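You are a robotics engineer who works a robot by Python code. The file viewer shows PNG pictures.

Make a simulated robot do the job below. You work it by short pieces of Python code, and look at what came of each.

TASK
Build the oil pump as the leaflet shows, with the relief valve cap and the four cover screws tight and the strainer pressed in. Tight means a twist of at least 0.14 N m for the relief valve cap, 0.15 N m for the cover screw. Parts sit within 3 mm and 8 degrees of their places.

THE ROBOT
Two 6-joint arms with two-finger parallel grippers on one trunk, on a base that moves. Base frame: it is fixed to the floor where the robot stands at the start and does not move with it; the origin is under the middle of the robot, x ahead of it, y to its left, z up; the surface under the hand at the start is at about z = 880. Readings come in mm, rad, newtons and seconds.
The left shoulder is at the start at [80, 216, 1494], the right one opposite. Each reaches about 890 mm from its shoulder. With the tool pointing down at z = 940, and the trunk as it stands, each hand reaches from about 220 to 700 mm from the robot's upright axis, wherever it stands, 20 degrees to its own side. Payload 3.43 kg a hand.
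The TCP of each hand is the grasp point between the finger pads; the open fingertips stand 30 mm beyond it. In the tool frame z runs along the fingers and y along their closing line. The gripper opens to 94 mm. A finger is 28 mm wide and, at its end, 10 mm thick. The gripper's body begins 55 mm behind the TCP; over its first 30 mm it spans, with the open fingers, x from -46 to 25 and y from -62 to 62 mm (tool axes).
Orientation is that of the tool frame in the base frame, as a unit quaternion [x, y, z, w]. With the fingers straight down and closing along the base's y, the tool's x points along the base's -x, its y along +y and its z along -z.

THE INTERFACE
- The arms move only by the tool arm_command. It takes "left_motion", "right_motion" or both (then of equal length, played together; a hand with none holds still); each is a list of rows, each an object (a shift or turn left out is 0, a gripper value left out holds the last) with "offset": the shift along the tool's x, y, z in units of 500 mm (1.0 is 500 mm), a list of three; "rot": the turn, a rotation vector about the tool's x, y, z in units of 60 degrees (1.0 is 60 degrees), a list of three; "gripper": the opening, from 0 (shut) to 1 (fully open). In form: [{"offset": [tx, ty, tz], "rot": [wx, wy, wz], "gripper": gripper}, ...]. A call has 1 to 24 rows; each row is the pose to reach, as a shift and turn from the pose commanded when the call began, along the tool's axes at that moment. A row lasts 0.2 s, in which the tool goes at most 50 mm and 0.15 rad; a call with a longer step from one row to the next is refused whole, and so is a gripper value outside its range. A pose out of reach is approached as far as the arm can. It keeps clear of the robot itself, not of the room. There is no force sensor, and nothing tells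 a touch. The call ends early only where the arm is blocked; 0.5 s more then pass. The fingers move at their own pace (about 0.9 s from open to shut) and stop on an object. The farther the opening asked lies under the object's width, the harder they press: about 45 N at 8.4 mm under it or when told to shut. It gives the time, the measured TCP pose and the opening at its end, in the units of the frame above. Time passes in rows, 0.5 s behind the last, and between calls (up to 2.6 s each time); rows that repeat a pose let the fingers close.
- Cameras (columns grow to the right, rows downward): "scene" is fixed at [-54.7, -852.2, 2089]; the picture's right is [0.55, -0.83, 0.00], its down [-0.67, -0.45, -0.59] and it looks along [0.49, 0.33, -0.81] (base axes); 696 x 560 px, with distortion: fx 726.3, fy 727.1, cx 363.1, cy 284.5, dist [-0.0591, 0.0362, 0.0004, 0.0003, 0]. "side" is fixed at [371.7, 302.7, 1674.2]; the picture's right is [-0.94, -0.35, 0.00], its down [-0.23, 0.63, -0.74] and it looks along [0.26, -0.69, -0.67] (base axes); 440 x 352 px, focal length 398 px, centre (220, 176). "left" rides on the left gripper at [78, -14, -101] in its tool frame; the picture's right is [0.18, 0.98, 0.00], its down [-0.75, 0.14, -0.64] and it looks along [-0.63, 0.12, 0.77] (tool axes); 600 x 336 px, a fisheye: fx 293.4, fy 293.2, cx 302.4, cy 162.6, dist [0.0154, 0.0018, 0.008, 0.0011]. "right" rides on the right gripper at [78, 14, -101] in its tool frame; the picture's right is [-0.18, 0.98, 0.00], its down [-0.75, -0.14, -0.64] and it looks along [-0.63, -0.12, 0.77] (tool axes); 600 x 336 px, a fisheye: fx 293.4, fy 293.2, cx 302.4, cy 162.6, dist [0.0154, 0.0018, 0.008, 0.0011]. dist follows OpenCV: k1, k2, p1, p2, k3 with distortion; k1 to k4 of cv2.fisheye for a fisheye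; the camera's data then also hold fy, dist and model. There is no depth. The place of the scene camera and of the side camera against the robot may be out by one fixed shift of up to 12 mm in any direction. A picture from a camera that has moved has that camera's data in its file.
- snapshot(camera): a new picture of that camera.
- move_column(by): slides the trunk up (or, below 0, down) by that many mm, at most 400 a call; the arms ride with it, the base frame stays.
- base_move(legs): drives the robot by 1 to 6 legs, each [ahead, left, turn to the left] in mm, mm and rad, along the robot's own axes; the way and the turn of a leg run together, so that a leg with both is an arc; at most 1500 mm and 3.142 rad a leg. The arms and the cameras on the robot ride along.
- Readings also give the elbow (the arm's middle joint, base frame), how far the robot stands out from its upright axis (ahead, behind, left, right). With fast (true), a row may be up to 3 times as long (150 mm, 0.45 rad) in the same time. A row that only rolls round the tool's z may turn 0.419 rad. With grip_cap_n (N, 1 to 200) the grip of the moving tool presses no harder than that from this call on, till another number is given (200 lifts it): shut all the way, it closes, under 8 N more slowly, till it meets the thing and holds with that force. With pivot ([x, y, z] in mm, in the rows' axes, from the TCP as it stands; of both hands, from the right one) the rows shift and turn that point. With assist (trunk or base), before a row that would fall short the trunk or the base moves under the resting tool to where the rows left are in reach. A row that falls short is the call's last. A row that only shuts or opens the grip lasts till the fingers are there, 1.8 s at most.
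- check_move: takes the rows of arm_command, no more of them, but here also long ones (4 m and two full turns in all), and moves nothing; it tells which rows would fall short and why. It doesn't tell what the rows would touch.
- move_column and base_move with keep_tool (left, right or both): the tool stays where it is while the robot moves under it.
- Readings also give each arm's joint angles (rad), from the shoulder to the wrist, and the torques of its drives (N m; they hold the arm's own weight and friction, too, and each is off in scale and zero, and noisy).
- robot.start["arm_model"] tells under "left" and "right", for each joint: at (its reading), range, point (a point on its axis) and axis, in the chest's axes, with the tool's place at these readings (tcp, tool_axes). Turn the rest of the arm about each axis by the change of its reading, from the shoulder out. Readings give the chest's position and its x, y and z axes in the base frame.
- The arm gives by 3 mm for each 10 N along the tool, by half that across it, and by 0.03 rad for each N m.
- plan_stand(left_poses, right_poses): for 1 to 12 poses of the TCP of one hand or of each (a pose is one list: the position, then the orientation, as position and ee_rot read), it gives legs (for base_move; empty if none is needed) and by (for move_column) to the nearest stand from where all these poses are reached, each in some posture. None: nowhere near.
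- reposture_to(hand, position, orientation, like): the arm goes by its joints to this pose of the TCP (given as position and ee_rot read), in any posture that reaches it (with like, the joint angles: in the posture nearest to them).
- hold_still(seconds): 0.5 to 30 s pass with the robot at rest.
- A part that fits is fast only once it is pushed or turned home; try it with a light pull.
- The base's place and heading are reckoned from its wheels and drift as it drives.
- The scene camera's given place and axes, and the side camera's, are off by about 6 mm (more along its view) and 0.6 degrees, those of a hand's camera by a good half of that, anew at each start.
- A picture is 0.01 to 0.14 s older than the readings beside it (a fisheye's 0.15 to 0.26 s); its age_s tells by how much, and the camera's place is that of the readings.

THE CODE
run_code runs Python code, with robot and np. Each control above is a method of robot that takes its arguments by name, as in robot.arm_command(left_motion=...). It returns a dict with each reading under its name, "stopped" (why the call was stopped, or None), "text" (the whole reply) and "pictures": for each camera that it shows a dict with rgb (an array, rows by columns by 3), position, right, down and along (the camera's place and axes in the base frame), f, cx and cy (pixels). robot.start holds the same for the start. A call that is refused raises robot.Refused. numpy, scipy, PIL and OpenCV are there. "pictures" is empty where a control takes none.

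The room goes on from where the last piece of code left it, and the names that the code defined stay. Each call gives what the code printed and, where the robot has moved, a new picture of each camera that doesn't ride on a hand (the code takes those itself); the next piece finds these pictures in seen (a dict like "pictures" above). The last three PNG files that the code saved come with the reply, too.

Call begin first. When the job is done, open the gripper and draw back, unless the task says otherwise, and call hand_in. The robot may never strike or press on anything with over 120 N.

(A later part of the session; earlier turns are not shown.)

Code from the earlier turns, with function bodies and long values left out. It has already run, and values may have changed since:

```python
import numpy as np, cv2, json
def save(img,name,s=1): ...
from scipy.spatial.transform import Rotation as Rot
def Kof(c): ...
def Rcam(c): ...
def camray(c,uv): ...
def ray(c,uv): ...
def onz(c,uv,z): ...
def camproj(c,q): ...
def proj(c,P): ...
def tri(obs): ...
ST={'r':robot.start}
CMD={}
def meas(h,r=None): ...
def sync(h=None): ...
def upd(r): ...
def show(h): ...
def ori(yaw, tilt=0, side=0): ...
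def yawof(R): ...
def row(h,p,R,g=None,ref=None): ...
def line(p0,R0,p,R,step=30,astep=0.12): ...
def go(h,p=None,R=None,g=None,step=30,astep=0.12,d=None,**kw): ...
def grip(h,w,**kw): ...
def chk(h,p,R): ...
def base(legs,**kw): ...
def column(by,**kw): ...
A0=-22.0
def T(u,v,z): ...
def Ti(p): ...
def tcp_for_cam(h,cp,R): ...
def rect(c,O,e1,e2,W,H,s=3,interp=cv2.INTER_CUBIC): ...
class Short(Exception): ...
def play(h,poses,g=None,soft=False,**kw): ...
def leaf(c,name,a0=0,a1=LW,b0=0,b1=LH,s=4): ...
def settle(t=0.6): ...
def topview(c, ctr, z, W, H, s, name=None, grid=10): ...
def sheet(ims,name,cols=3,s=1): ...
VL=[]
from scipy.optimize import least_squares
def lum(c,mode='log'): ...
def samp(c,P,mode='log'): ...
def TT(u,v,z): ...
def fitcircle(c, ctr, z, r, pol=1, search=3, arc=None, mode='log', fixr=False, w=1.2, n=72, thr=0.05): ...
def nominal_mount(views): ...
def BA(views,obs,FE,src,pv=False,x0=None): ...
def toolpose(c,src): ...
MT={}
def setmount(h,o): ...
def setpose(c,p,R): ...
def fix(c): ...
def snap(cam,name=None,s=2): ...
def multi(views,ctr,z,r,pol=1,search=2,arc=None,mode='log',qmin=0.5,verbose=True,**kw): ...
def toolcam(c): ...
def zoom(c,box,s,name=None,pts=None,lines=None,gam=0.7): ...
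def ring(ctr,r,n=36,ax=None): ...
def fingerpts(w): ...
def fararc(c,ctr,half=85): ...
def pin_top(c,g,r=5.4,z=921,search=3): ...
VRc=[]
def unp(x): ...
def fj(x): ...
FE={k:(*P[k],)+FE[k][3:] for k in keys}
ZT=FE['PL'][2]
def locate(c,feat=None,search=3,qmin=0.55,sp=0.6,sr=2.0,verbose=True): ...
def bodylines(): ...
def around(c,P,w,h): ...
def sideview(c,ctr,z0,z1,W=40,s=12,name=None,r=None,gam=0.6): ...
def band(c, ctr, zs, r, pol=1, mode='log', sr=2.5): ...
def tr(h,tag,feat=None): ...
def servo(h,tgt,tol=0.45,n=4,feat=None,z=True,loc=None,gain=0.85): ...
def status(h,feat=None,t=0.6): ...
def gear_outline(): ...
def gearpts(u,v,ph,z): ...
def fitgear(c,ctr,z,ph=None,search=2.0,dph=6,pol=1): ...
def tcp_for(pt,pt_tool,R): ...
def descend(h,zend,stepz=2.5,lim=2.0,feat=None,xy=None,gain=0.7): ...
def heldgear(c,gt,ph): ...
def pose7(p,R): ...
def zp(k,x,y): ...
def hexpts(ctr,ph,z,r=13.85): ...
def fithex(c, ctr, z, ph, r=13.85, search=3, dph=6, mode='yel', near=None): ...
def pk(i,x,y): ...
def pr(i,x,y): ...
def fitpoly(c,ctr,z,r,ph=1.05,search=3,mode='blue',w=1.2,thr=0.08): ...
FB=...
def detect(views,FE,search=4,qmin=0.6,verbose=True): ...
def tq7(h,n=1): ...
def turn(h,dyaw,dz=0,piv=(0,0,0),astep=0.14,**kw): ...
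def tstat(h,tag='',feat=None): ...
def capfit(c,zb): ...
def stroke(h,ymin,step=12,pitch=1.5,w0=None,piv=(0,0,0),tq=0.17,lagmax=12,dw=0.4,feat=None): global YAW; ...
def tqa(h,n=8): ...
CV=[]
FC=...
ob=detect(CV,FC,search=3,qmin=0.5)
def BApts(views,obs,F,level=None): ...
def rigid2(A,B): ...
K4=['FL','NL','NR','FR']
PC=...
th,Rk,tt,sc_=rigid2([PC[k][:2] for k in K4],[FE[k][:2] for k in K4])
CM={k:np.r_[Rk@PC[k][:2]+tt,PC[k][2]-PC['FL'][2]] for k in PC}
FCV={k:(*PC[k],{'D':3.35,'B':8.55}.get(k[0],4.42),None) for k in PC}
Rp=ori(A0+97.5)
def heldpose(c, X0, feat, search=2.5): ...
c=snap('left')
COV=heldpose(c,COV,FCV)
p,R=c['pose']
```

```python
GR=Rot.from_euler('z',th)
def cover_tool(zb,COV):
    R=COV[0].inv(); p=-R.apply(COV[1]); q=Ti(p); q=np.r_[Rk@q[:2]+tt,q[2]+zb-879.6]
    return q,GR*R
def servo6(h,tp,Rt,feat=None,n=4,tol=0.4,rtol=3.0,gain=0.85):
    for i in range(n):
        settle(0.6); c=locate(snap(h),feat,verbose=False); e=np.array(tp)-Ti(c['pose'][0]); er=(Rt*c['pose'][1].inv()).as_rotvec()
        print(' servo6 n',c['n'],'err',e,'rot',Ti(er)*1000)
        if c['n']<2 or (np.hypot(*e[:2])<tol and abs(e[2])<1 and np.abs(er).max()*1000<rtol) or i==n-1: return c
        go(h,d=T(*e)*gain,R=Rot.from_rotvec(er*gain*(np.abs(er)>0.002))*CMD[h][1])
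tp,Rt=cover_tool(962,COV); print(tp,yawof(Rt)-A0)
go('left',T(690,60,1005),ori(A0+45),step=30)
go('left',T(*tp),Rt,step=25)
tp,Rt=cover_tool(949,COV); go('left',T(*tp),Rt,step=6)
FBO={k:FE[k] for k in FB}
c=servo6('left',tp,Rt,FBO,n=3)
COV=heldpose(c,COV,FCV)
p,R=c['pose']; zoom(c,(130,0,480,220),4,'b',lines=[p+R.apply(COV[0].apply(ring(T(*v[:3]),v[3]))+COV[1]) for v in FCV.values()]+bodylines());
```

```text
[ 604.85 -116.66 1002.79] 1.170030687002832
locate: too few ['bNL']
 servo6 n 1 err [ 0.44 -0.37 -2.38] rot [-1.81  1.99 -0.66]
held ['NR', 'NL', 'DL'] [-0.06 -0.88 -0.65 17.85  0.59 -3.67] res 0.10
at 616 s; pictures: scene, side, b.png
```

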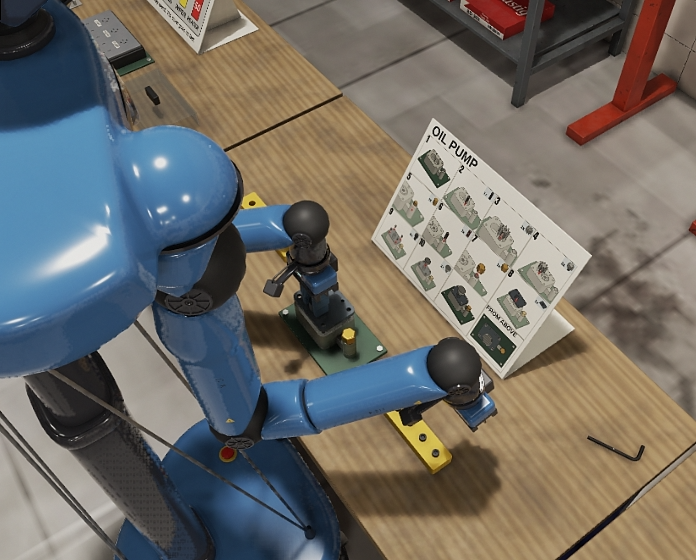

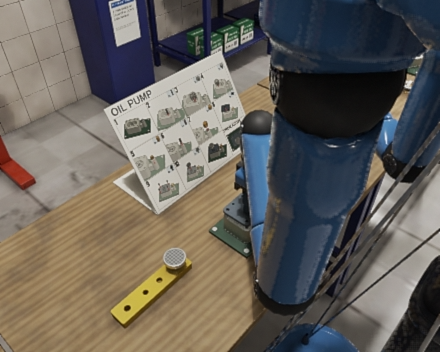

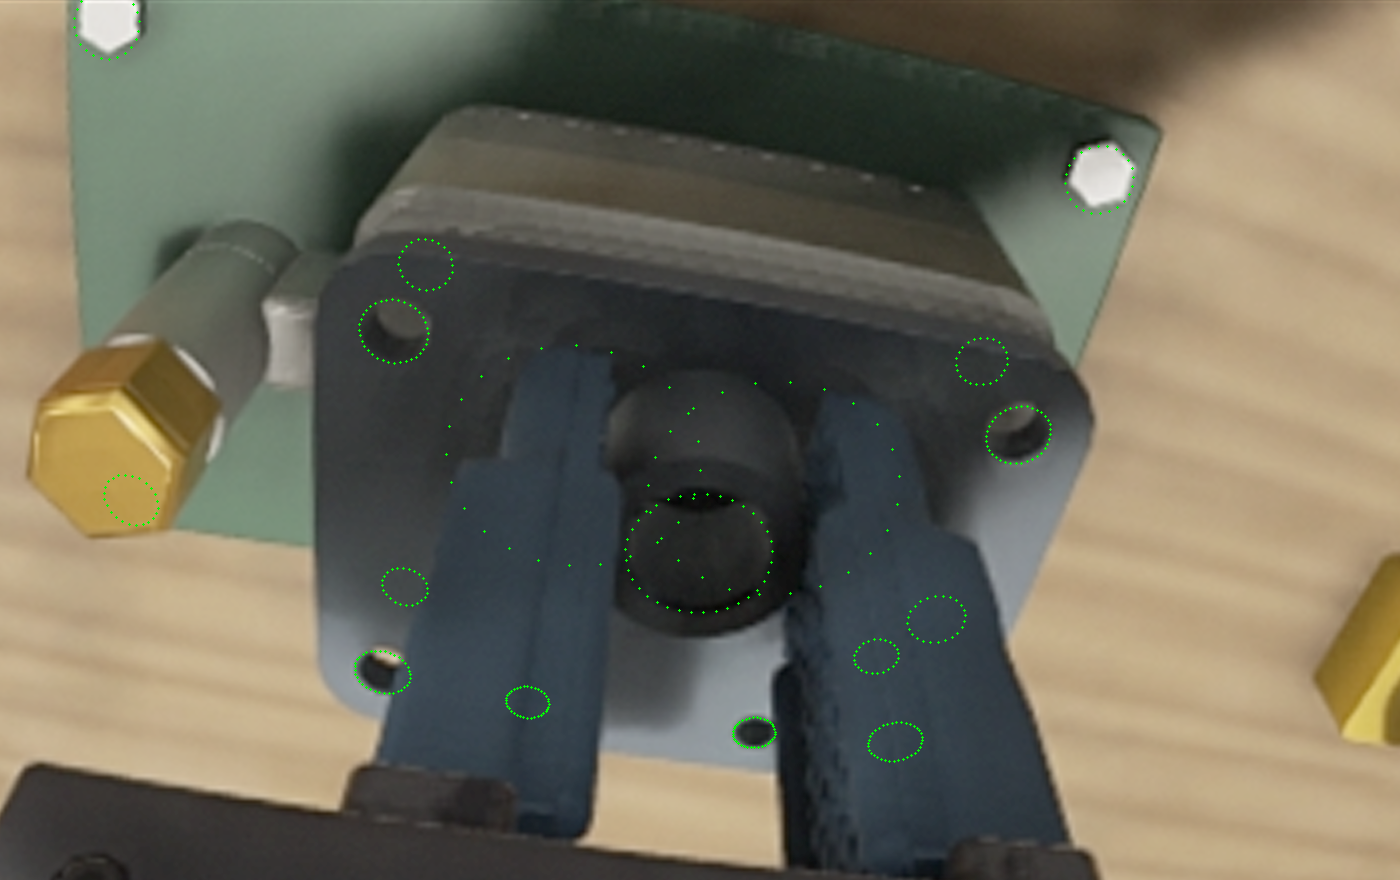

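```python
go('right',T(672,-330,1000),ori(A0+40),step=25); go('right',T(668,-305,985)); settle(1)
ZC=ZT+7.8
FCB={k:(CM[k][0],CM[k][1],ZC+CM[k][2],FCV[k][3],None) for k in CM}   # cover features when seated
CC=np.array([621.3,-116.7,ZC])
def joint(cs,x0,Fb,verbose=True):
    # x: cover shift (mm) and turn (mrad) about CC in table axes, from its seat
    tp=[fix(c)['pose'] for c in cs]; x=np.r_[x0,np.zeros(6*len(cs))]
    def cov(x): 
        R=Rot.from_rotvec(x[3:6]/1000); return {k:(*(CC+x[:3]+R.apply(np.array(v[:3])-CC)),v[3],None) for k,v in FCB.items()}
    def setall(x):
        for i,c in enumerate(cs): setpose(c,tp[i][0]+x[6+6*i:9+6*i],Rot.from_rotvec(x[9+6*i:12+6*i]/1000)*tp[i][1])
    for srch in(3,0.8,0.4):
        setall(x); oc=detect(cs,cov(x),srch,0.5,False); ob=detect(cs,Fb,srch,0.5,False)
        def f(x):
            setall(x); F=cov(x)
            e=[(proj(cs[i],T(*F[k][:3]))-uv)/(0.12/ff['q']**2) for i,k,uv,ff in oc]+[(proj(cs[i],T(*Fb[k][:3]))-uv)/(0.12/ff['q']**2) for i,k,uv,ff in ob]
            return np.r_[np.ravel(e),(x[:6]-x0)/[3,3,2,8,8,20],x[6:]/np.tile([1,1,.7,2,2,3],len(cs))]
        s=least_squares(f,x,loss='soft_l1',f_scale=1.5); x=s.x
    setall(x); F=cov(x); sd=np.sqrt(np.diag(np.linalg.inv(s.jac.T@s.jac)))[:6]
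    if verbose: print([(o[0],o[1]) for o in oc+ob],'\n x',x[:6],'sd',sd,'res %.2f'%np.abs(s.fun[:2*len(oc+ob)]*.12).max(),'dowel err',np.array(F['DL'][:2])-CM['DL'][:2],np.array(F['DR'][:2])-CM['DR'][:2])
    return x[:6],F
cl=snap('left');cr=snap('right')
x,F=joint([cl,cr],np.array([0,0,13.5,0,0,0.]),FBO)
L=[ring(T(*v[:3]),v[3]) for v in list(F.values())+list(FBO.values())]
zoom(cl,(130,0,480,220),3,'a',lines=L); zoom(cr,(330,0,600,230),4,'b',lines=L);
```

```text
[(0, 'NR'), (0, 'DL'), (0, 'BO'), (1, 'FR'), (1, 'FL'), (1, 'NR'), (1, 'DR'), (1, 'DL'), (0, 'bNL'), (1, 'bNR'), (1, 'bFR')] 
 x [ 0.91  0.25 13.89  0.99  0.84  7.39] sd [0.16 0.27 0.32 2.97 2.99 1.85] res 0.16 dowel err [0.77 0.48] [1.03 0.48]
at 619 s; pictures: scene, side, a.png, b.png
```

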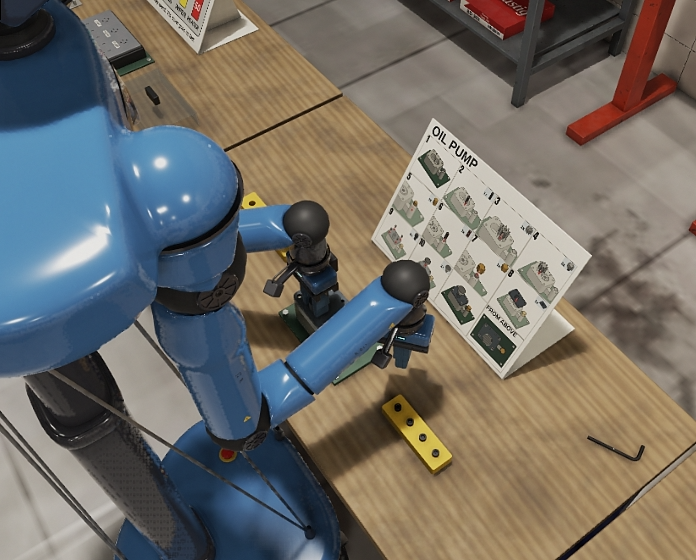

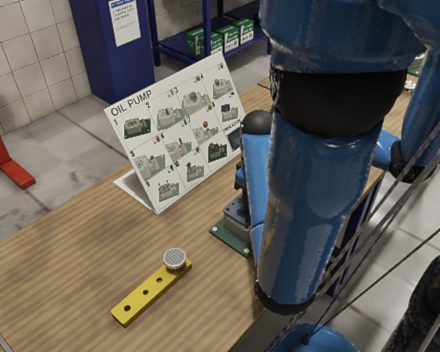

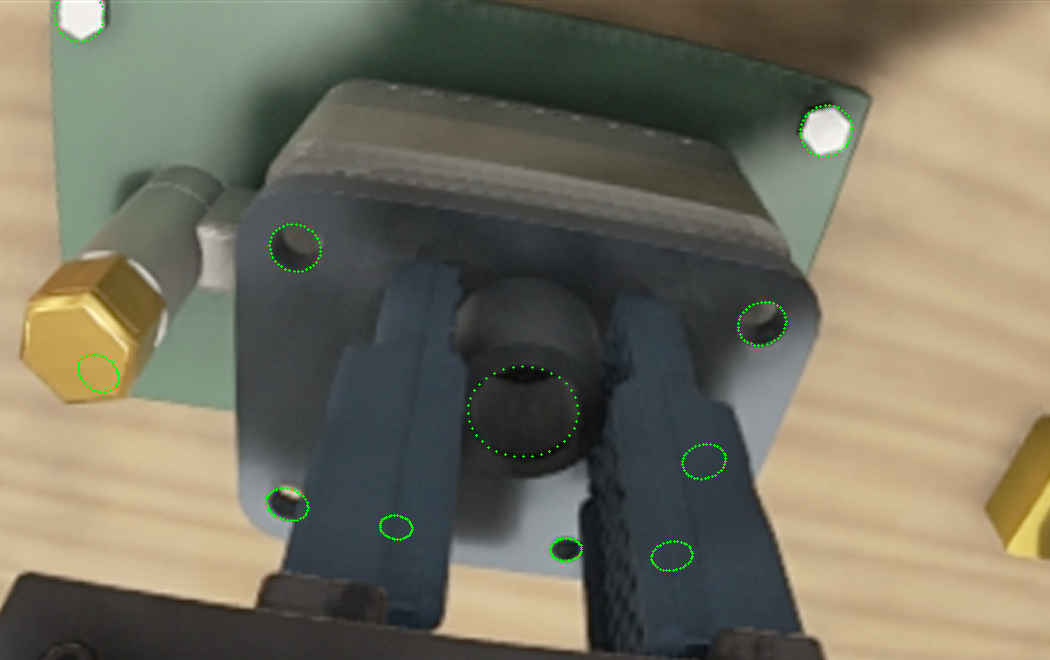

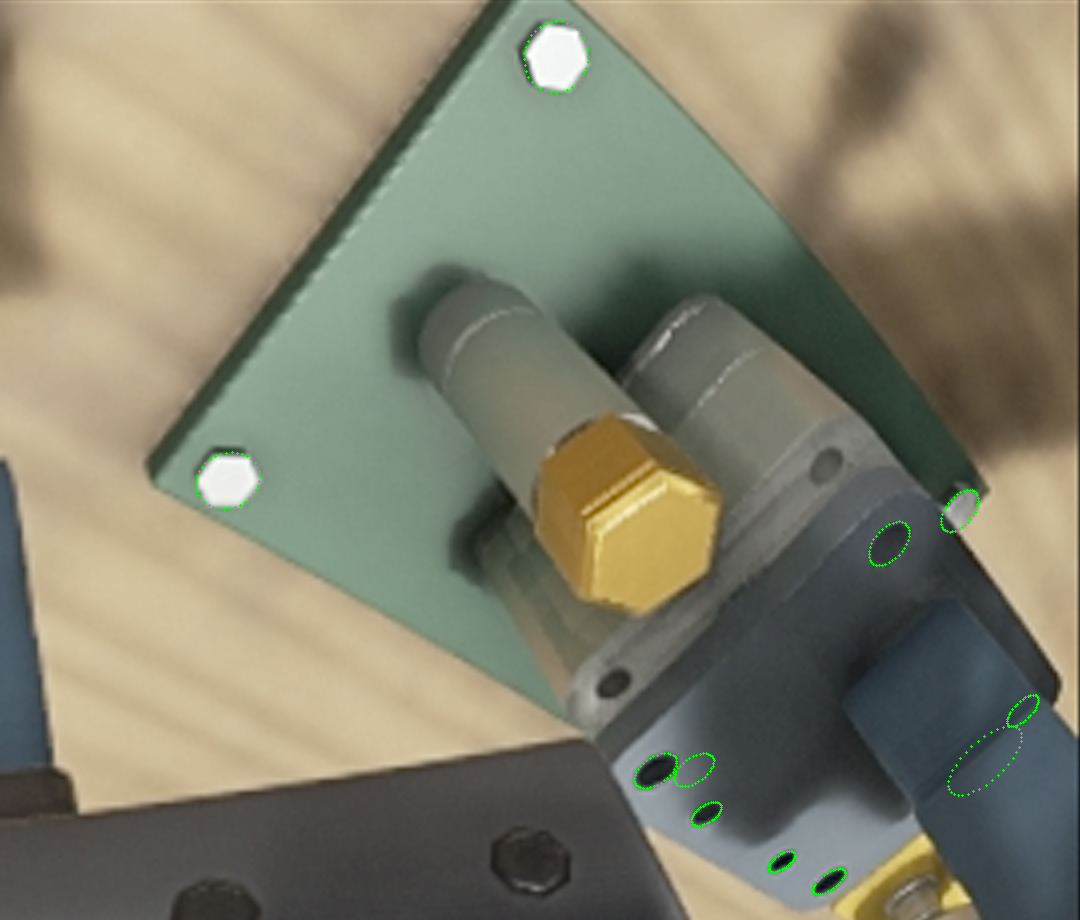

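```python
Fb2=dict(FBO,FR=FE['FR'],NR=FE['NR'])
def cstep(x,zt,gain=0.8,Fb=None):
    d=np.r_[-x[:2]*gain,zt-x[2]]; dy=-x[5]*gain if abs(x[5])>3 else 0
    go('left',d=T(*d),R=Rot.from_rotvec([0,0,dy/1000])*CMD['left'][1],step=1.5); settle(0.7)
    cl=snap('left');cr=snap('right'); x1=x.copy(); x1[:3]+=d; x1[5]+=dy
    x,F=joint([cl,cr],x1,Fb or FBO); print('   t-c',Ti(cl['pose'][0]-CMD['left'][0]),ST['r']['left_joint torques']); return x,F,cl,cr
x,F=joint([cl,cr],x,Fb2)
for zt in(11.5,9,8.5):
    x,F,cl,cr=cstep(x,zt,Fb=Fb2 if zt>10 else FBO)
```

```text
[(0, 'NR'), (0, 'DL'), (0, 'BO'), (1, 'FR'), (1, 'FL'), (1, 'NR'), (1, 'DR'), (1, 'DL'), (0, 'bNL'), (1, 'bNR'), (1, 'bFR'), (1, 'FR'), (1, 'NR')] 
 x [ 1.19  0.23 13.84  1.1   2.44  7.41] sd [0.11 0.27 0.25 2.87 2.88 1.74] res 0.32 dowel err [1.05 0.46] [1.32 0.47]
[(0, 'NR'), (0, 'NL'), (0, 'DL'), (1, 'FR'), (1, 'FL'), (1, 'NR'), (1, 'DR'), (1, 'DL'), (0, 'bNL'), (0, 'bNR'), (1, 'bNR'), (1, 'bFR'), (1, 'FR'), (1, 'NR')] 
 x [-0.38  0.11 12.69  3.69  6.71 -1.  ] sd [0.11 0.19 0.18 3.07 3.16 1.61] res 0.35 dowel err [-0.37  0.08] [-0.4   0.08]
   t-c [0.01 0.4  3.59] [-1.06, 8.07, 1.56, 7.18, -0.2, 0.14, 0.05]
[(0, 'NR'), (0, 'NL'), (0, 'DL'), (1, 'FR'), (1, 'FL'), (1, 'NR'), (1, 'DR'), (1, 'DL'), (0, 'bNL'), (0, 'bNR'), (1, 'bNR'), (1, 'bFR')] 
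 x [-0.04 -0.05  8.68  3.99  7.37  0.51] sd [0.15 0.18 0.21 3.19 3.28 1.69] res 0.21 dowel err [-0.05 -0.03] [-0.04 -0.03]
   t-c [0.02 0.3  3.2 ] [-0.9, 8.33, 1.53, 7.08, -0.22, 0.09, 0.14]
[(0, 'NR'), (0, 'NL'), (0, 'DL'), (1, 'FR'), (1, 'FL'), (1, 'NR'), (1, 'DR'), (1, 'DL'), (0, 'bNL'), (0, 'bNR'), (1, 'bNR'), (1, 'bFR')] 
 x [-0.07 -0.04  8.66  4.02  7.25  0.51] sd [0.15 0.19 0.21 3.25 3.32 1.72] res 0.21 dowel err [-0.08 -0.03] [-0.06 -0.03]
   t-c [-0.04  0.26  3.38] [-1.2, 7.88, 1.97, 6.97, -0.17, 0.1, 0.0]
at 623 s; pictures: scene, side
```

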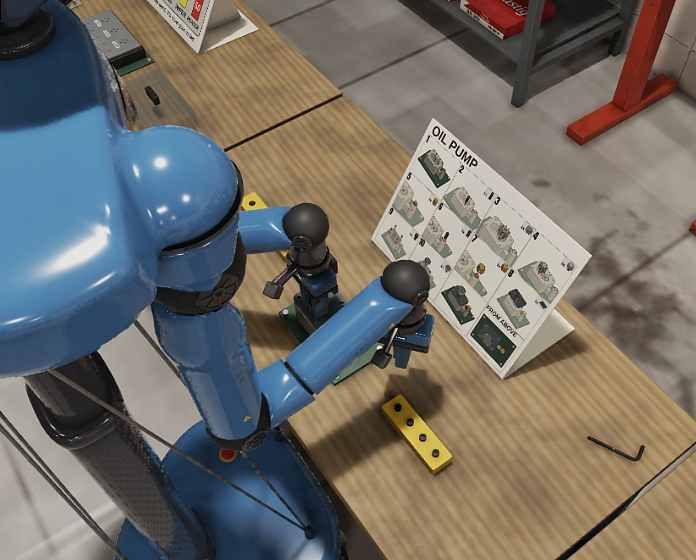

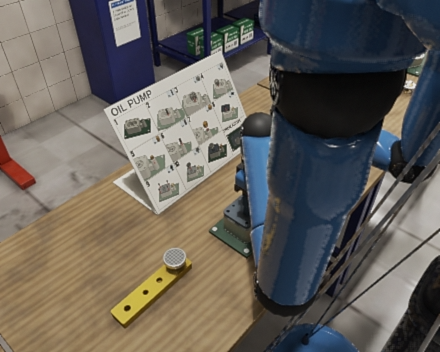

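```python
for zt in(6,3.5,1,-1):
    x,F,cl,cr=cstep(x,zt,gain=0.5)
    if x[2]-zt>2.2 and zt>0: print('held up'); break
L=[ring(T(*v[:3]),v[3]) for v in list(F.values())+list(FBO.values())]
zoom(cl,(130,0,480,220),3,'a',lines=L); zoom(cr,(330,0,600,230),4,'b',lines=L);
```

```text
[(0, 'FR'), (0, 'NR'), (0, 'NL'), (0, 'DL'), (0, 'BO'), (1, 'FR'), (1, 'FL'), (1, 'NR'), (1, 'DR'), (1, 'DL'), (0, 'bNL'), (0, 'bNR'), (1, 'bNR'), (1, 'bFR')] 
 x [ 0.25  0.6   5.53  2.4   5.7  -0.55] sd [0.14 0.17 0.2  2.77 2.84 1.52] res 0.19 dowel err [0.26 0.58] [0.24 0.58]
   t-c [0.25 0.82 2.94] [-0.79, 7.87, 1.46, 7.0, -0.17, 0.13, 0.02]
[(0, 'FR'), (0, 'NR'), (0, 'NL'), (0, 'DL'), (0, 'BO'), (1, 'FR'), (1, 'FL'), (1, 'NR'), (1, 'DR'), (1, 'DL'), (0, 'bNL'), (0, 'bNR'), (1, 'bNR'), (1, 'bFR')] 
 x [-0.02  0.    4.09  3.18  6.92 -0.56] sd [0.14 0.17 0.2  2.75 2.84 1.67] res 0.23 dowel err [-0.01 -0.01] [-0.03 -0.01]
   t-c [0.13 0.55 3.49] [-0.55, 8.56, 1.83, 6.38, -0.42, 0.08, 0.01]
[(0, 'NR'), (0, 'NL'), (1, 'FR'), (1, 'FL'), (1, 'NR'), (1, 'DR'), (1, 'DL'), (0, 'bNL'), (0, 'bNR'), (1, 'bNR'), (1, 'bFR')] 
 x [ 0.05 -0.05  0.94  3.8   8.04  2.55] sd [0.15 0.18 0.22 3.05 3.55 2.17] res 0.19 dowel err [0.   0.02] [0.1  0.03]
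   t-c [0.25 0.35 3.48] [-0.73, 8.19, 1.9, 7.7, -0.3, 0.23, -0.13]
[(0, 'NR'), (0, 'NL'), (0, 'DL'), (1, 'FR'), (1, 'FL'), (1, 'NR'), (1, 'DR'), (1, 'DL'), (0, 'bNL'), (0, 'bNR'), (1, 'bNR'), (1, 'bFR')] 
 x [ 0.08 -0.16  0.98  5.41 -0.72 -2.68] sd [0.14 0.17 0.21 3.03 3.08 1.82] res 0.26 dowel err [ 0.13 -0.25] [ 0.03 -0.25]
   t-c [0.11 0.25 4.98] [-0.23, 7.25, 1.9, 5.7, -0.7, 0.19, 0.01]
at 629 s; pictures: scene, side, a.png, b.png
```

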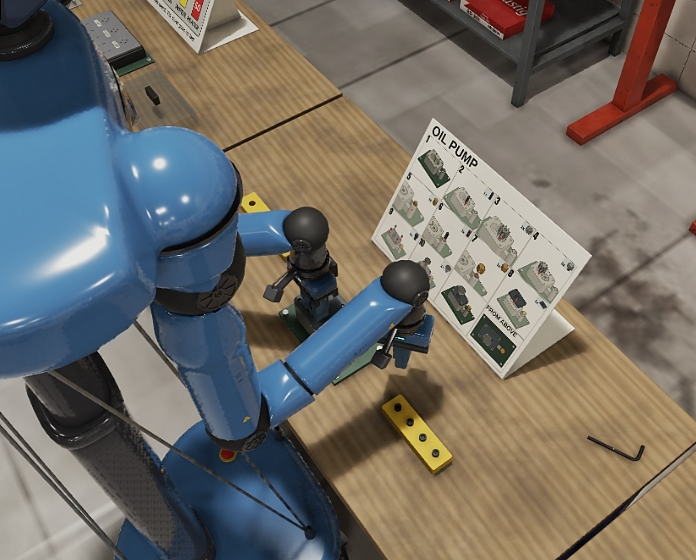

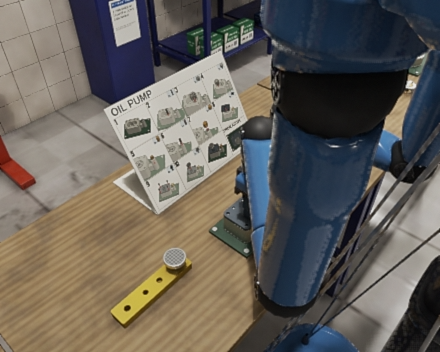

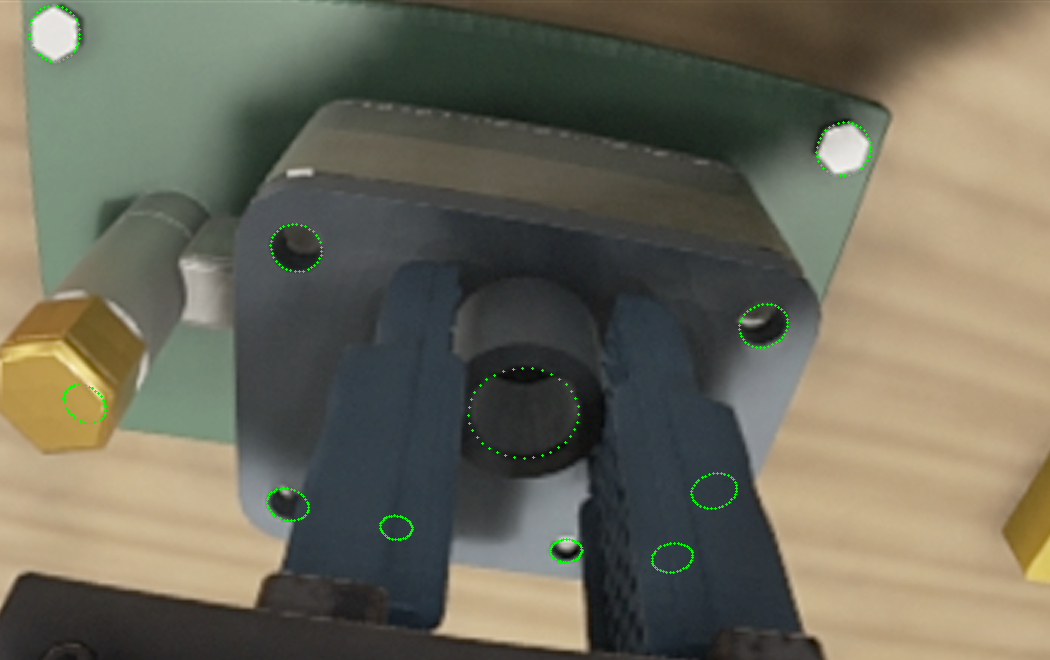

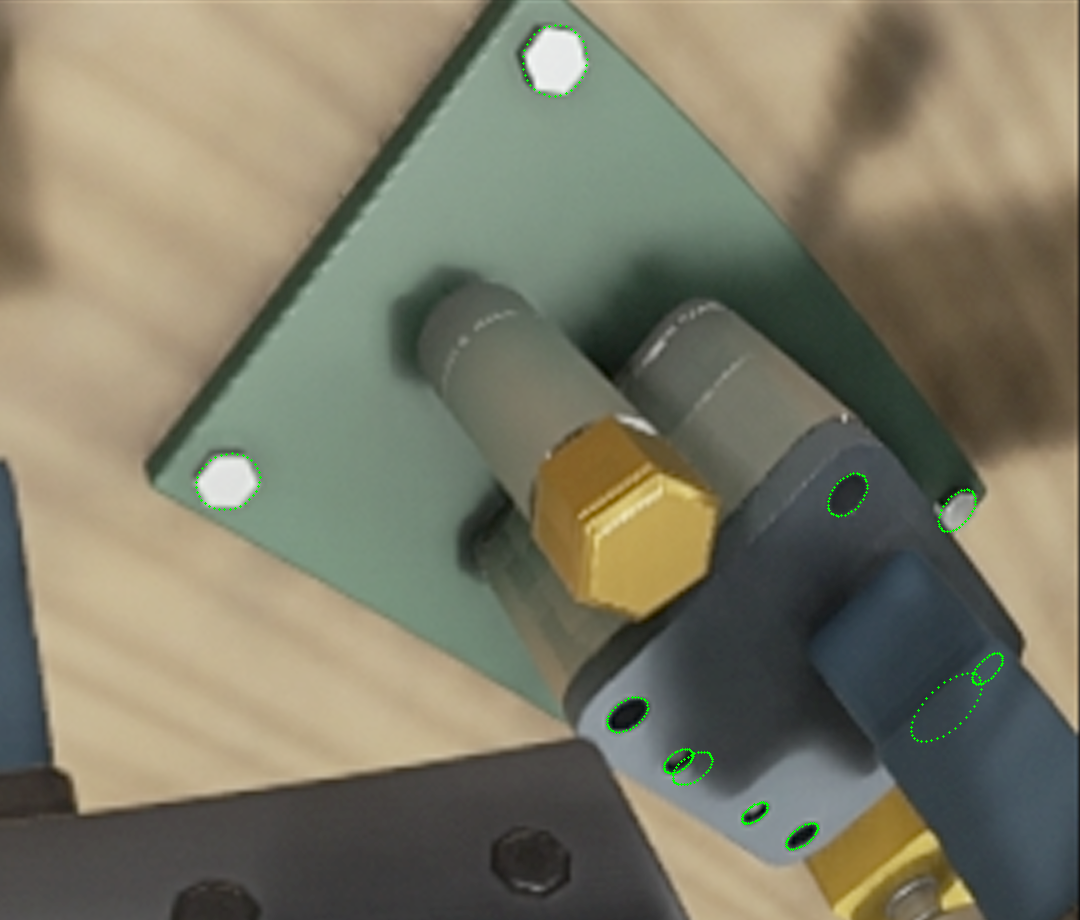

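```python
for i in range(2):
    go('left',d=[0,0,-2.5],step=1); settle(0.7); cl=snap('left');cr=snap('right'); x,F=joint([cl,cr],x,FBO); print('   t-c',Ti(cl['pose'][0]-CMD['left'][0]),ST['r']['left_joint torques'])
go('left',d=[0,0,6],step=2); grip('left',46); settle(0.6); go('left',d=[0,0,30],step=10); go('left',d=T(10,0,0),g=90); settle(0.7)
cl=snap('left');cr=snap('right'); x,F=joint([cl,cr],x*0,FBO)
L=[ring(T(*v[:3]),v[3]) for v in list(F.values())+list(FBO.values())]
zoom(cl,(130,0,480,220),3,'a',lines=L); zoom(cr,(430,70,600,230),6,'b');
```

```text
[(0, 'NR'), (0, 'NL'), (0, 'DL'), (1, 'FR'), (1, 'FL'), (1, 'NR'), (1, 'DR'), (1, 'DL'), (0, 'bNL'), (0, 'bNR'), (1, 'bNR'), (1, 'bFR')] 
 x [ 0.05 -0.1   0.93  6.89 -3.15 -1.82] sd [0.14 0.17 0.21 3.32 3.11 2.03] res 0.20 dowel err [ 0.08 -0.15] [ 0.02 -0.15]
   t-c [0.05 0.3  7.4 ] [-0.22, 5.29, 1.82, 4.43, -0.59, 0.39, -0.06]
time_s: 630.8
left_position: [515.6, -334.4, 978.1]
left_ee_rot: [0.185, 0.983, -0.002, -0.001]
left_width: 25.3
left_joint angles: [-0.766, -0.054, 0.0, 1.915, 0.005, -1.861, 0.778]
left_joint torques: [-0.35, 4.46, 1.82, 1.64, 0.08, 0.86, 0.09]
left_elbow: [386.8, -50.8, 1127.9]
right_position: [505.6, -530.7, 985.0]
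right_ee_rot: [-0.155, 0.988, -0.003, -0.001]
right_width: 0.0
right_joint angles: [-0.052, -0.131, 0.0, 2.012, -0.007, -1.88, -0.644]
right_joint torques: [-0.32, 7.34, 0.69, 7.08, 0.02, -0.06, 0.03]
right_elbow: [209.6, -430.1, 1127.5]
left joints allow a turn about the tool's z of: [3.665, -2.094]
trunk travel left (down, up): [-825.0, 15.0]
robot x, y, heading: [224.3, -206.2, -0.385]
stands out: [432.0, 412.0, 358.0, 348.0]
chest position: [223.8, -200.7, 1493.0]
chest axes: [[0.9272, -0.3746, 0.001], [0.3746, 0.9272, -0.0002], [-0.0008, 0.0006, 1.0]]
Traceback (most recent call last):
  File "code77", line 3, in <module>
    go('left',d=[0,0,-2.5],step=1); settle(0.7); cl=snap('left');cr=snap('right'); x,F=joint([cl,cr],x,FBO); print('   t-c',Ti(cl['pose'][0]-CMD['left'][0]),ST['r']['left_joint torques'])
    ~~^^^^^^^^^^^^^^^^^^^^^^^^^^^^
  File "code3", line 46, in go
    return play(h,line(p0,R0,p,R,step,astep),g,**kw)
  File "code5", line 12, in play
    print(r['text']); sync(h); raise Short('err %.1f %.3f'%(e,ea))
                               ^^^^^^^^^^^^^^^^^^^^^^^^^^^^^^^^^^^
Short: err 9.3 0.008
at 631 s; pictures: scene, side
```

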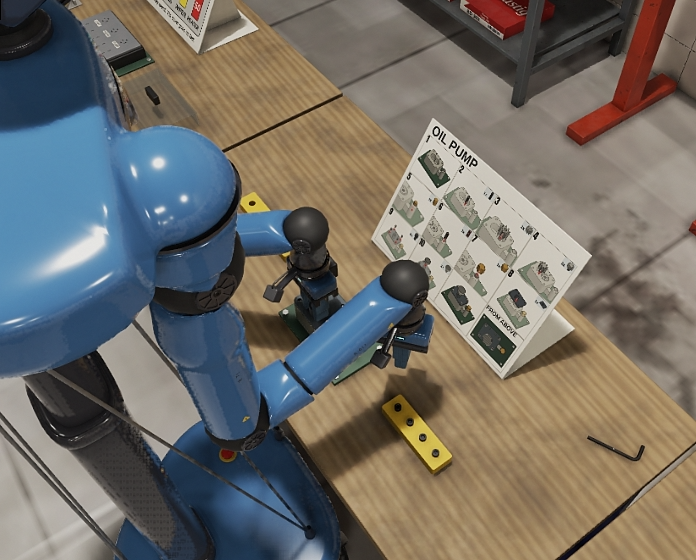

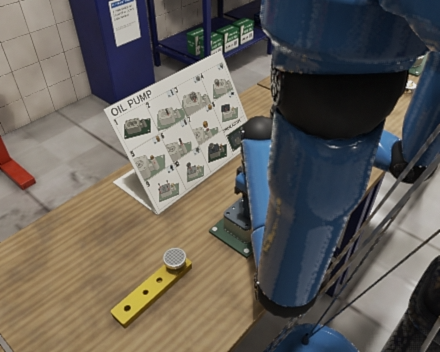

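```python
go('left',d=[0,0,6],step=2,soft=True); grip('left',46); settle(0.6); sync('left'); go('left',d=[0,0,30],step=10); settle(); sync('left'); go('left',d=T(10,0,0),g=90); settle(0.7)
cl=snap('left');cr=snap('right'); x,F=joint([cl,cr],np.array([0,0,0.9,0,0,0]),FBO)
L=[ring(T(*v[:3]),v[3]) for v in list(F.values())+list(FBO.values())]
zoom(cl,(130,0,480,220),3,'a',lines=L); zoom(cr,(430,70,600,230),6,'b');
```

```text
[(0, 'FR'), (0, 'FL'), (0, 'NR'), (0, 'NL'), (0, 'DR'), (0, 'DL'), (1, 'FR'), (1, 'FL'), (1, 'NR'), (1, 'DR'), (1, 'DL'), (0, 'bNL'), (1, 'bNR'), (1, 'bFR')] 
 x [ 0.04  0.11  0.07  2.18 -2.87 -0.47] sd [0.13 0.25 0.34 2.55 2.94 1.54] res 0.23 dowel err [0.05 0.1 ] [0.04 0.1 ]
at 636 s; pictures: scene, side, a.png, b.png
```

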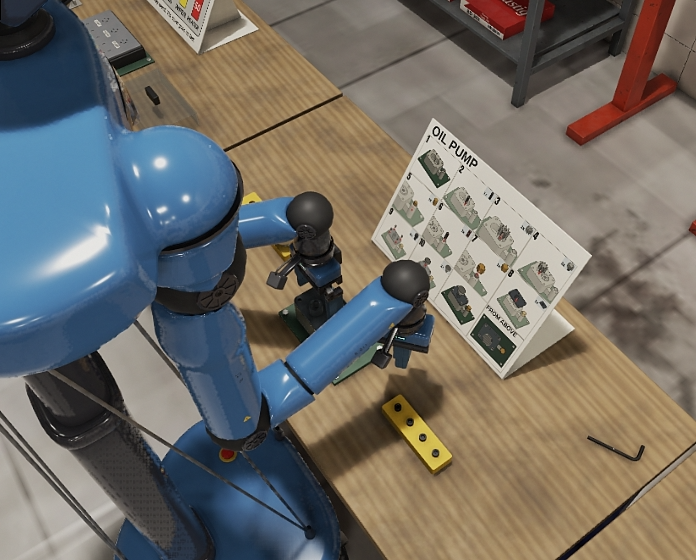

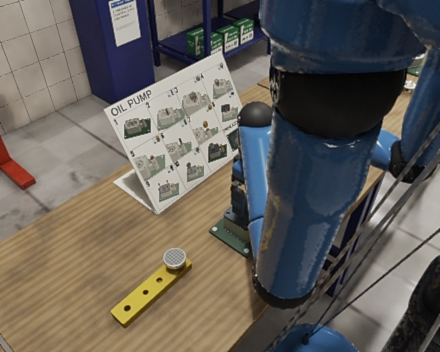

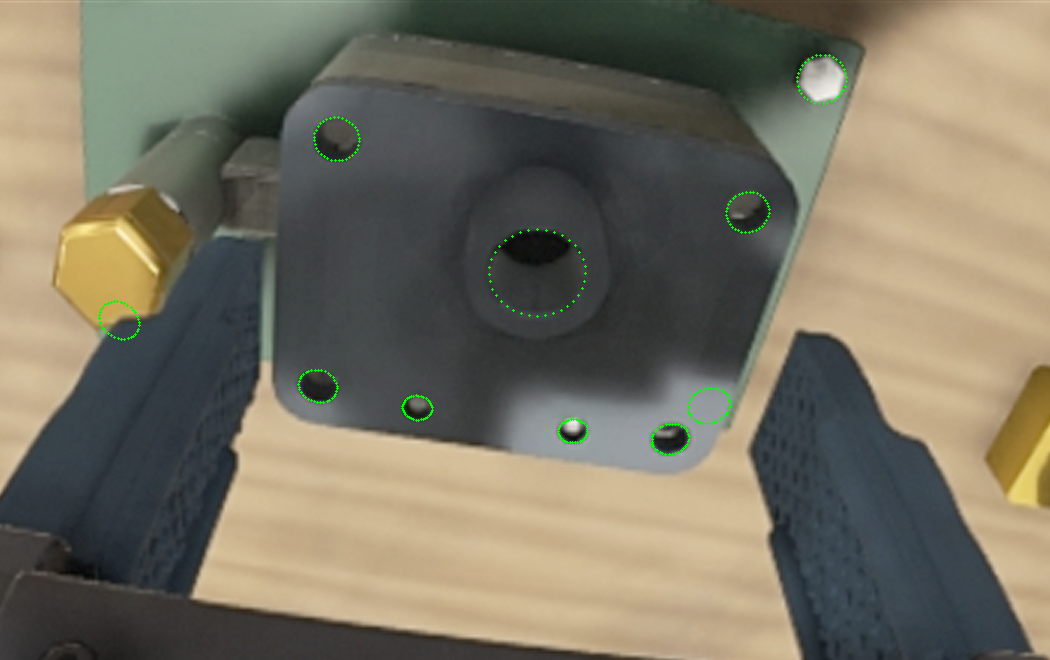

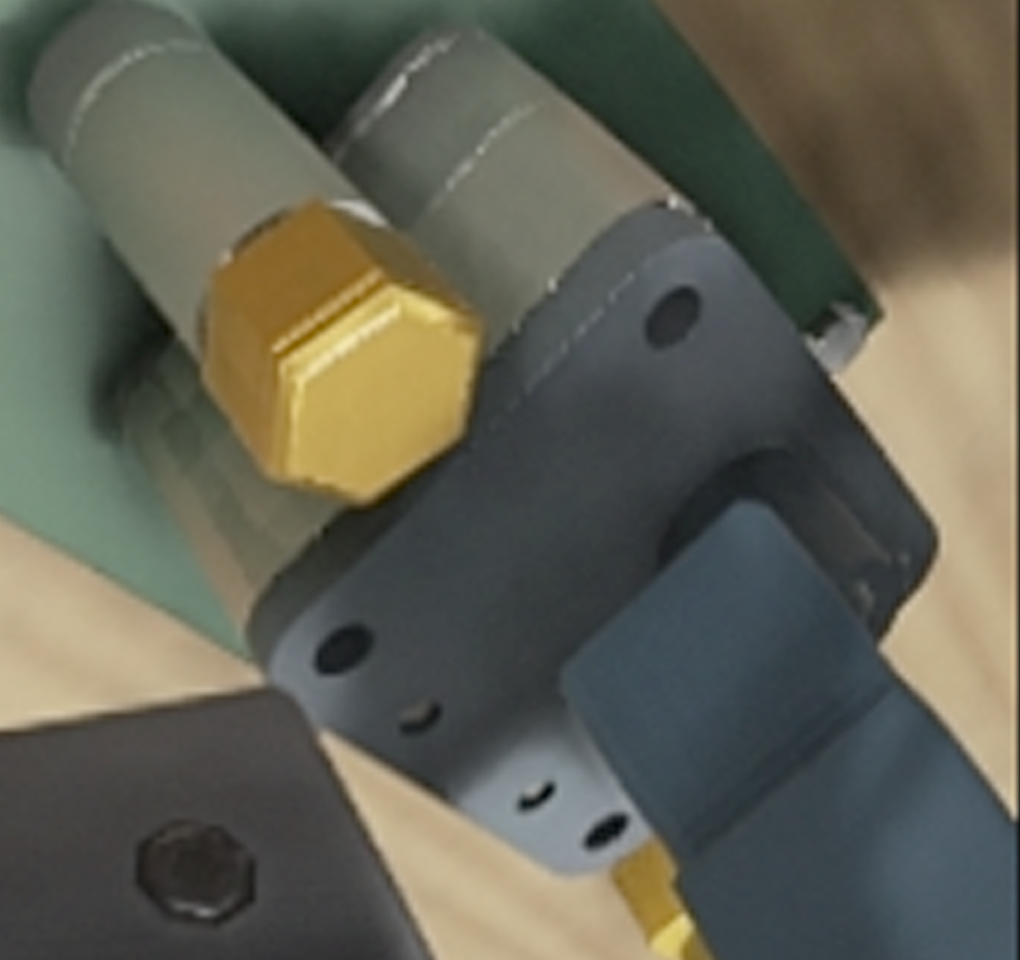

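```python
FE_body=dict(FE)
FE=dict(FBO); FE.update({k:(v[0],v[1],v[2]+0.3,v[3],None) for k,v in FCB.items()})
go('left',T(660,0,1015),step=30); go('left',T(760,200,1020),ori(A0),g=60,step=40)
SV=[]
for (u,v_,z,dy,t) in [(630,-380,975,0,0),(630,-430,965,-50,0),(635,-370,965,50,0),(640,-400,975,0,30),(635,-400,960,-100,0)]:
    R=ori(A0+dy,t); tx=chk('right',T(u,v_,z),R)
    if 'short' in tx: print(dy,tx); continue
    go('right',T(u,v_,z),R,astep=0.14,g=94); settle(); SV.append(snap('right'))
sheet([topview(k,(635,-405),907,190,70,6) for k in SV],'a',1)
```

```text
0 right hand would fall short: row 1 (row 1: the arm would meet the robot's body; short by 7.0 mm and 0.227 rad; the last pose is in reach with the trunk moved by -150.0 mm; with assist the robot looks for a place from which the rows are in reach)
at 652 s; pictures: scene, side, a.png
```

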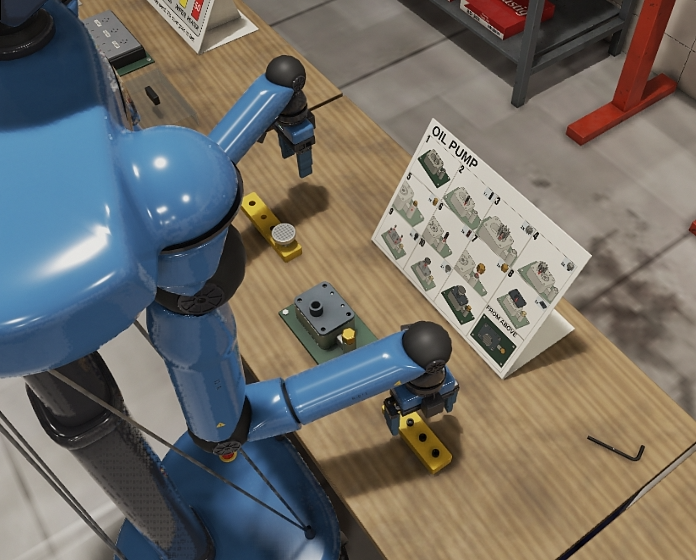

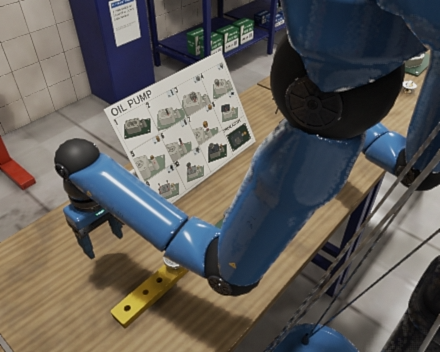

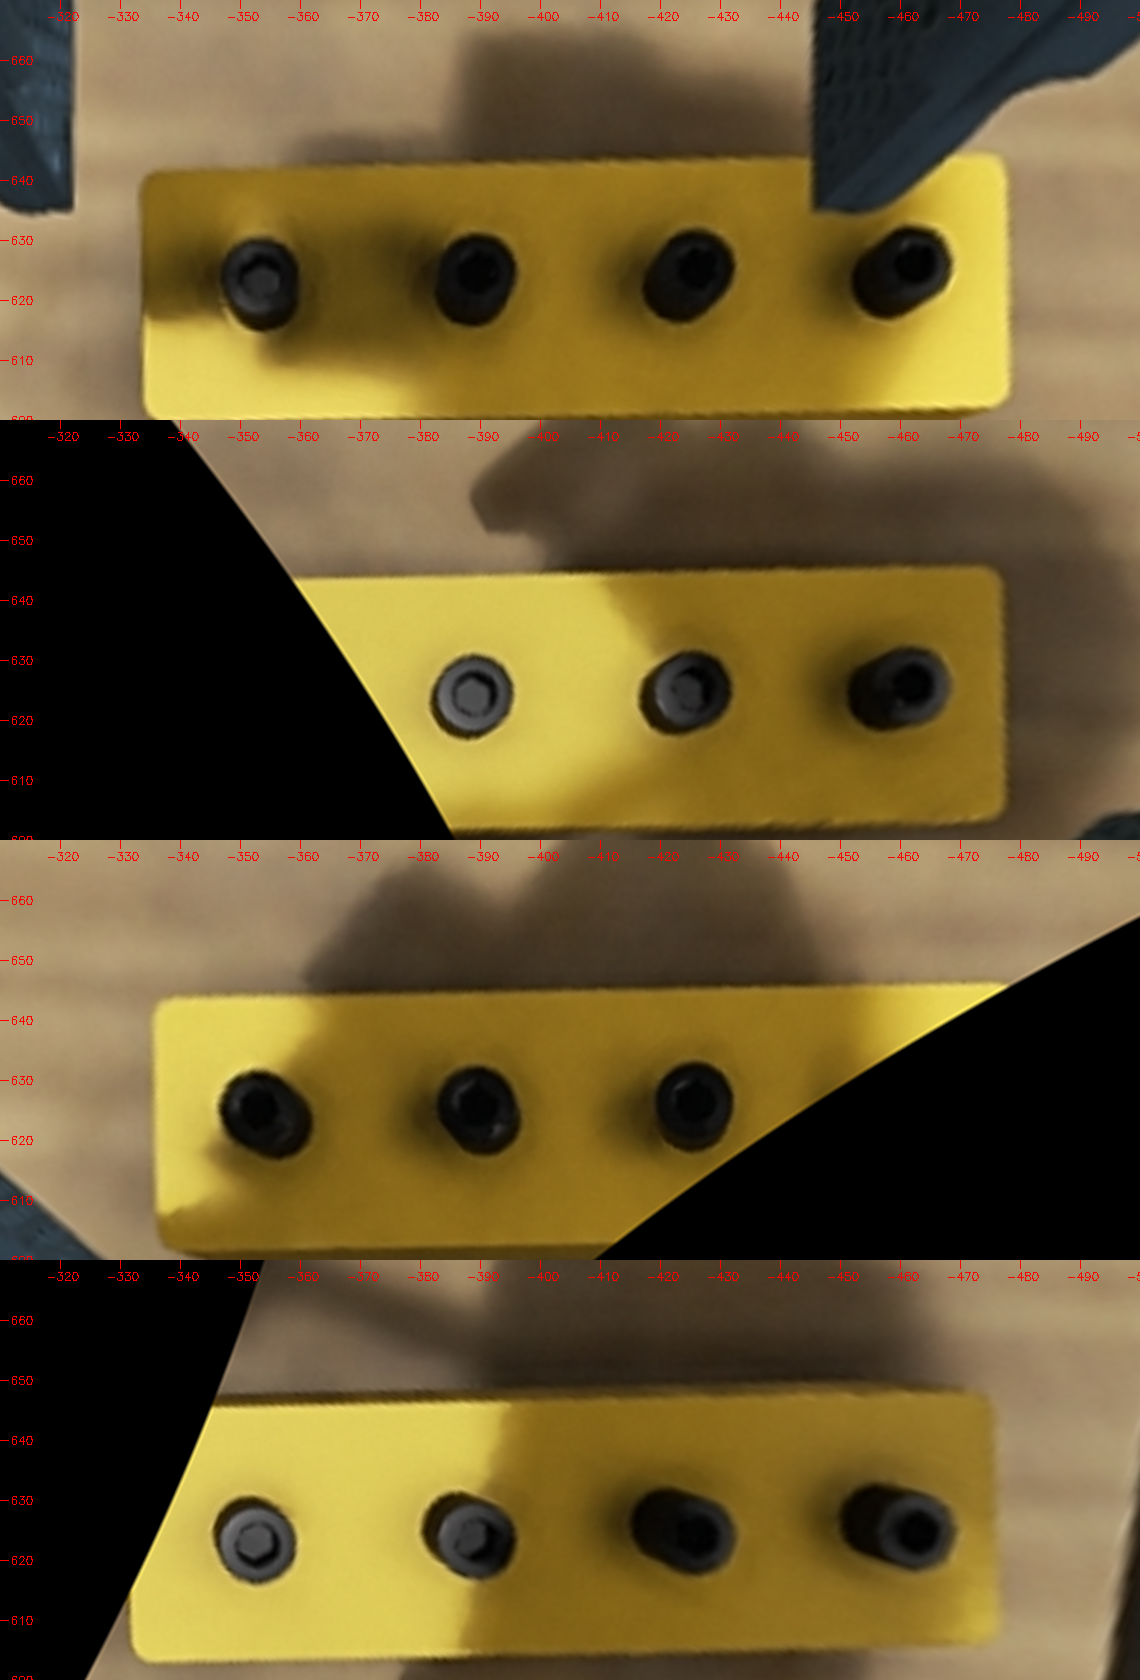

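```python
go('right',T(700,-380,1010),ori(A0),g=50,step=25)
base([[-90,0,0]]); settle(1.5); sync()
go('right',T(610,-250,1015),step=30)
go('right',T(605,-125,1015),ori(A0),g=94,step=30); settle(); c=snap('right'); ob=detect([c],FE,search=8,qmin=0.55)
th2,Rk2,tt2,sc2=rigid2([FE[o[1]][:2] for o in ob],[(o[3]['u'],o[3]['v']) for o in ob]); print(np.degrees(th2),Rk2@CC[:2]+tt2-CC[:2],sc2)
zoom(c,(130,0,480,220),3,'a',lines=bodylines());
```

```text
base [143.3, -166.2, -0.384] [515.0, 354.0, 359.0, 347.0]
0  bNR(571.0 -227.8 r6.4 q0.9) FR(650.0 -156.1 r4.4 q0.8) FL(648.6 -74.1 r4.4 q0.9) NR(592.1 -157.2 r4.4 q1.0) NL(590.5 -75.0 r4.5 q0.9) DR(651.2 -133.1 r3.5 q0.7) DL(650.8 -97.1 r3.4 q0.7) BO(603.4 -116.7 r8.6 q0.6)
-0.04175627512617763 [-1.05  1.01] 0.9994838724731684
at 663 s; pictures: scene, side, a.png
```

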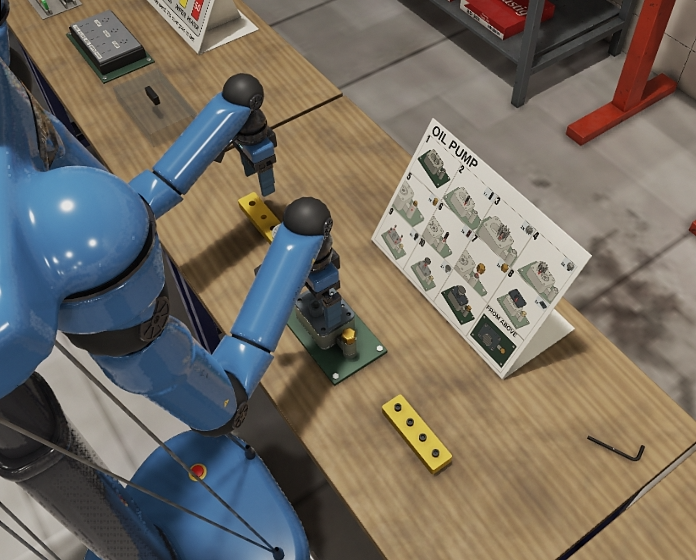

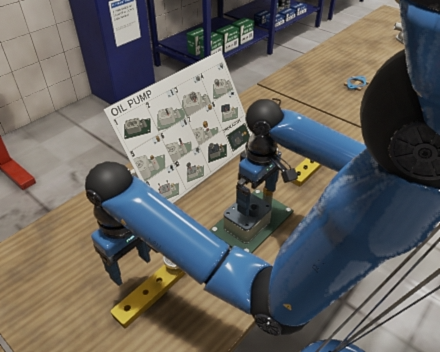

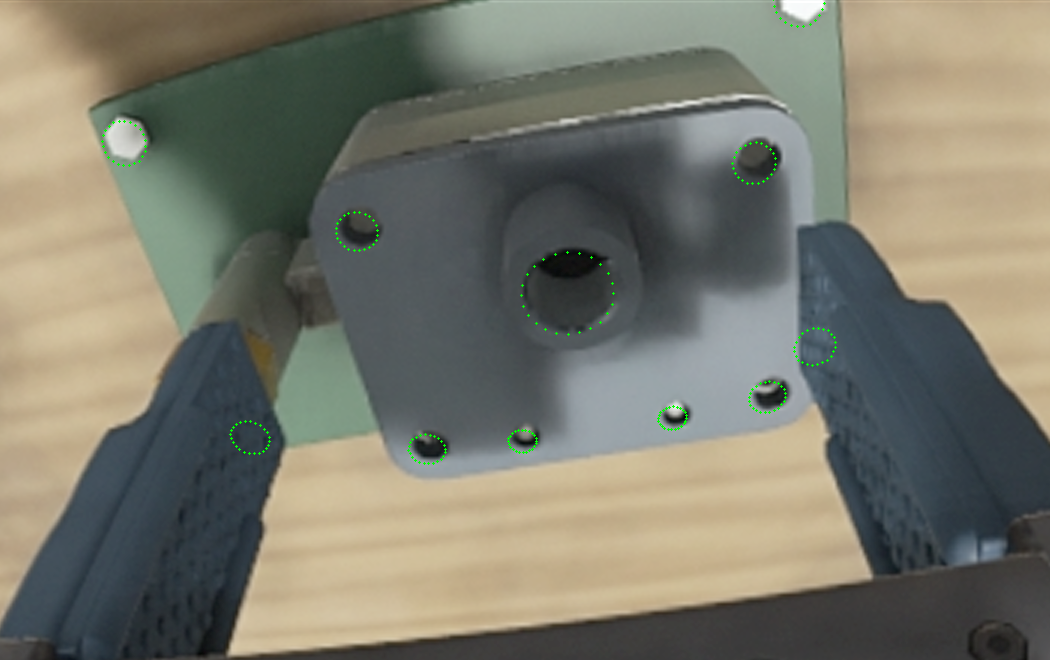

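```python
OFF=(T(1.05,-1.0,0),Rot.identity())
FE['BO']=(604.5,-117.0)+FE['BO'][2:]
def head(c,g,z,search=2.5,r=6.5): return fitcircle(c,g,z,r,1,search,fararc(c,g,88),mode='log')
SC=[]
for g in[(624,-353),(624.6,-389),(625.3,-425),(626,-461)]:
    ob=[]
    for k in SV:
        f=head(k,g,907)
        if f and f['q']>0.8 and abs(f['r']-6.4)<0.4: ob.append((k,f['uv'],f['r']))
    p,e=tri([o[:2] for o in ob]); print(Ti(p),len(ob),np.abs(e).max(),np.mean([o[2] for o in ob])); SC.append(Ti(p))
sheet([sideview(k,SC[i],888,922,W=24,s=14,r=6.5) for k,i in((SV[0],3),(SV[1],3),(SV[2],0),(SV[3],3))],'b',4)
go('right',T(615,-280,1010),g=40,step=30)
go('right',T(SC[0][0]-1,SC[0][1]+1,965),ori(A0),g=28,step=25); settle(); c=snap('right'); f=head(c,SC[0],907); print(f,Ti(c['pose'][0]))
zoom(c,(220,20,380,170),6,'a',lines=[ring(T(f['u'],f['v'],907),f['r'])]);
```

```text
[ 623.73 -353.14  908.61] 3 1.6 6.599672671948825
[ 624.32 -389.1   908.72] 4 1.8 6.551676379140313
[ 624.93 -425.03  909.08] 4 1.9 6.5080764214900615
[ 625.24 -460.88  908.93] 3 0.4 6.583703712675978
{'u': np.float64(625.775283083752), 'v': np.float64(-351.92456908577134), 'r': np.float64(6.501407109833629), 'q': np.float64(1.0), 'z': 907, 'uv': array([303.17,  97.  ])} [ 621.36 -350.94  963.95]
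at 667 s; pictures: scene, side, b.png, a.png
```

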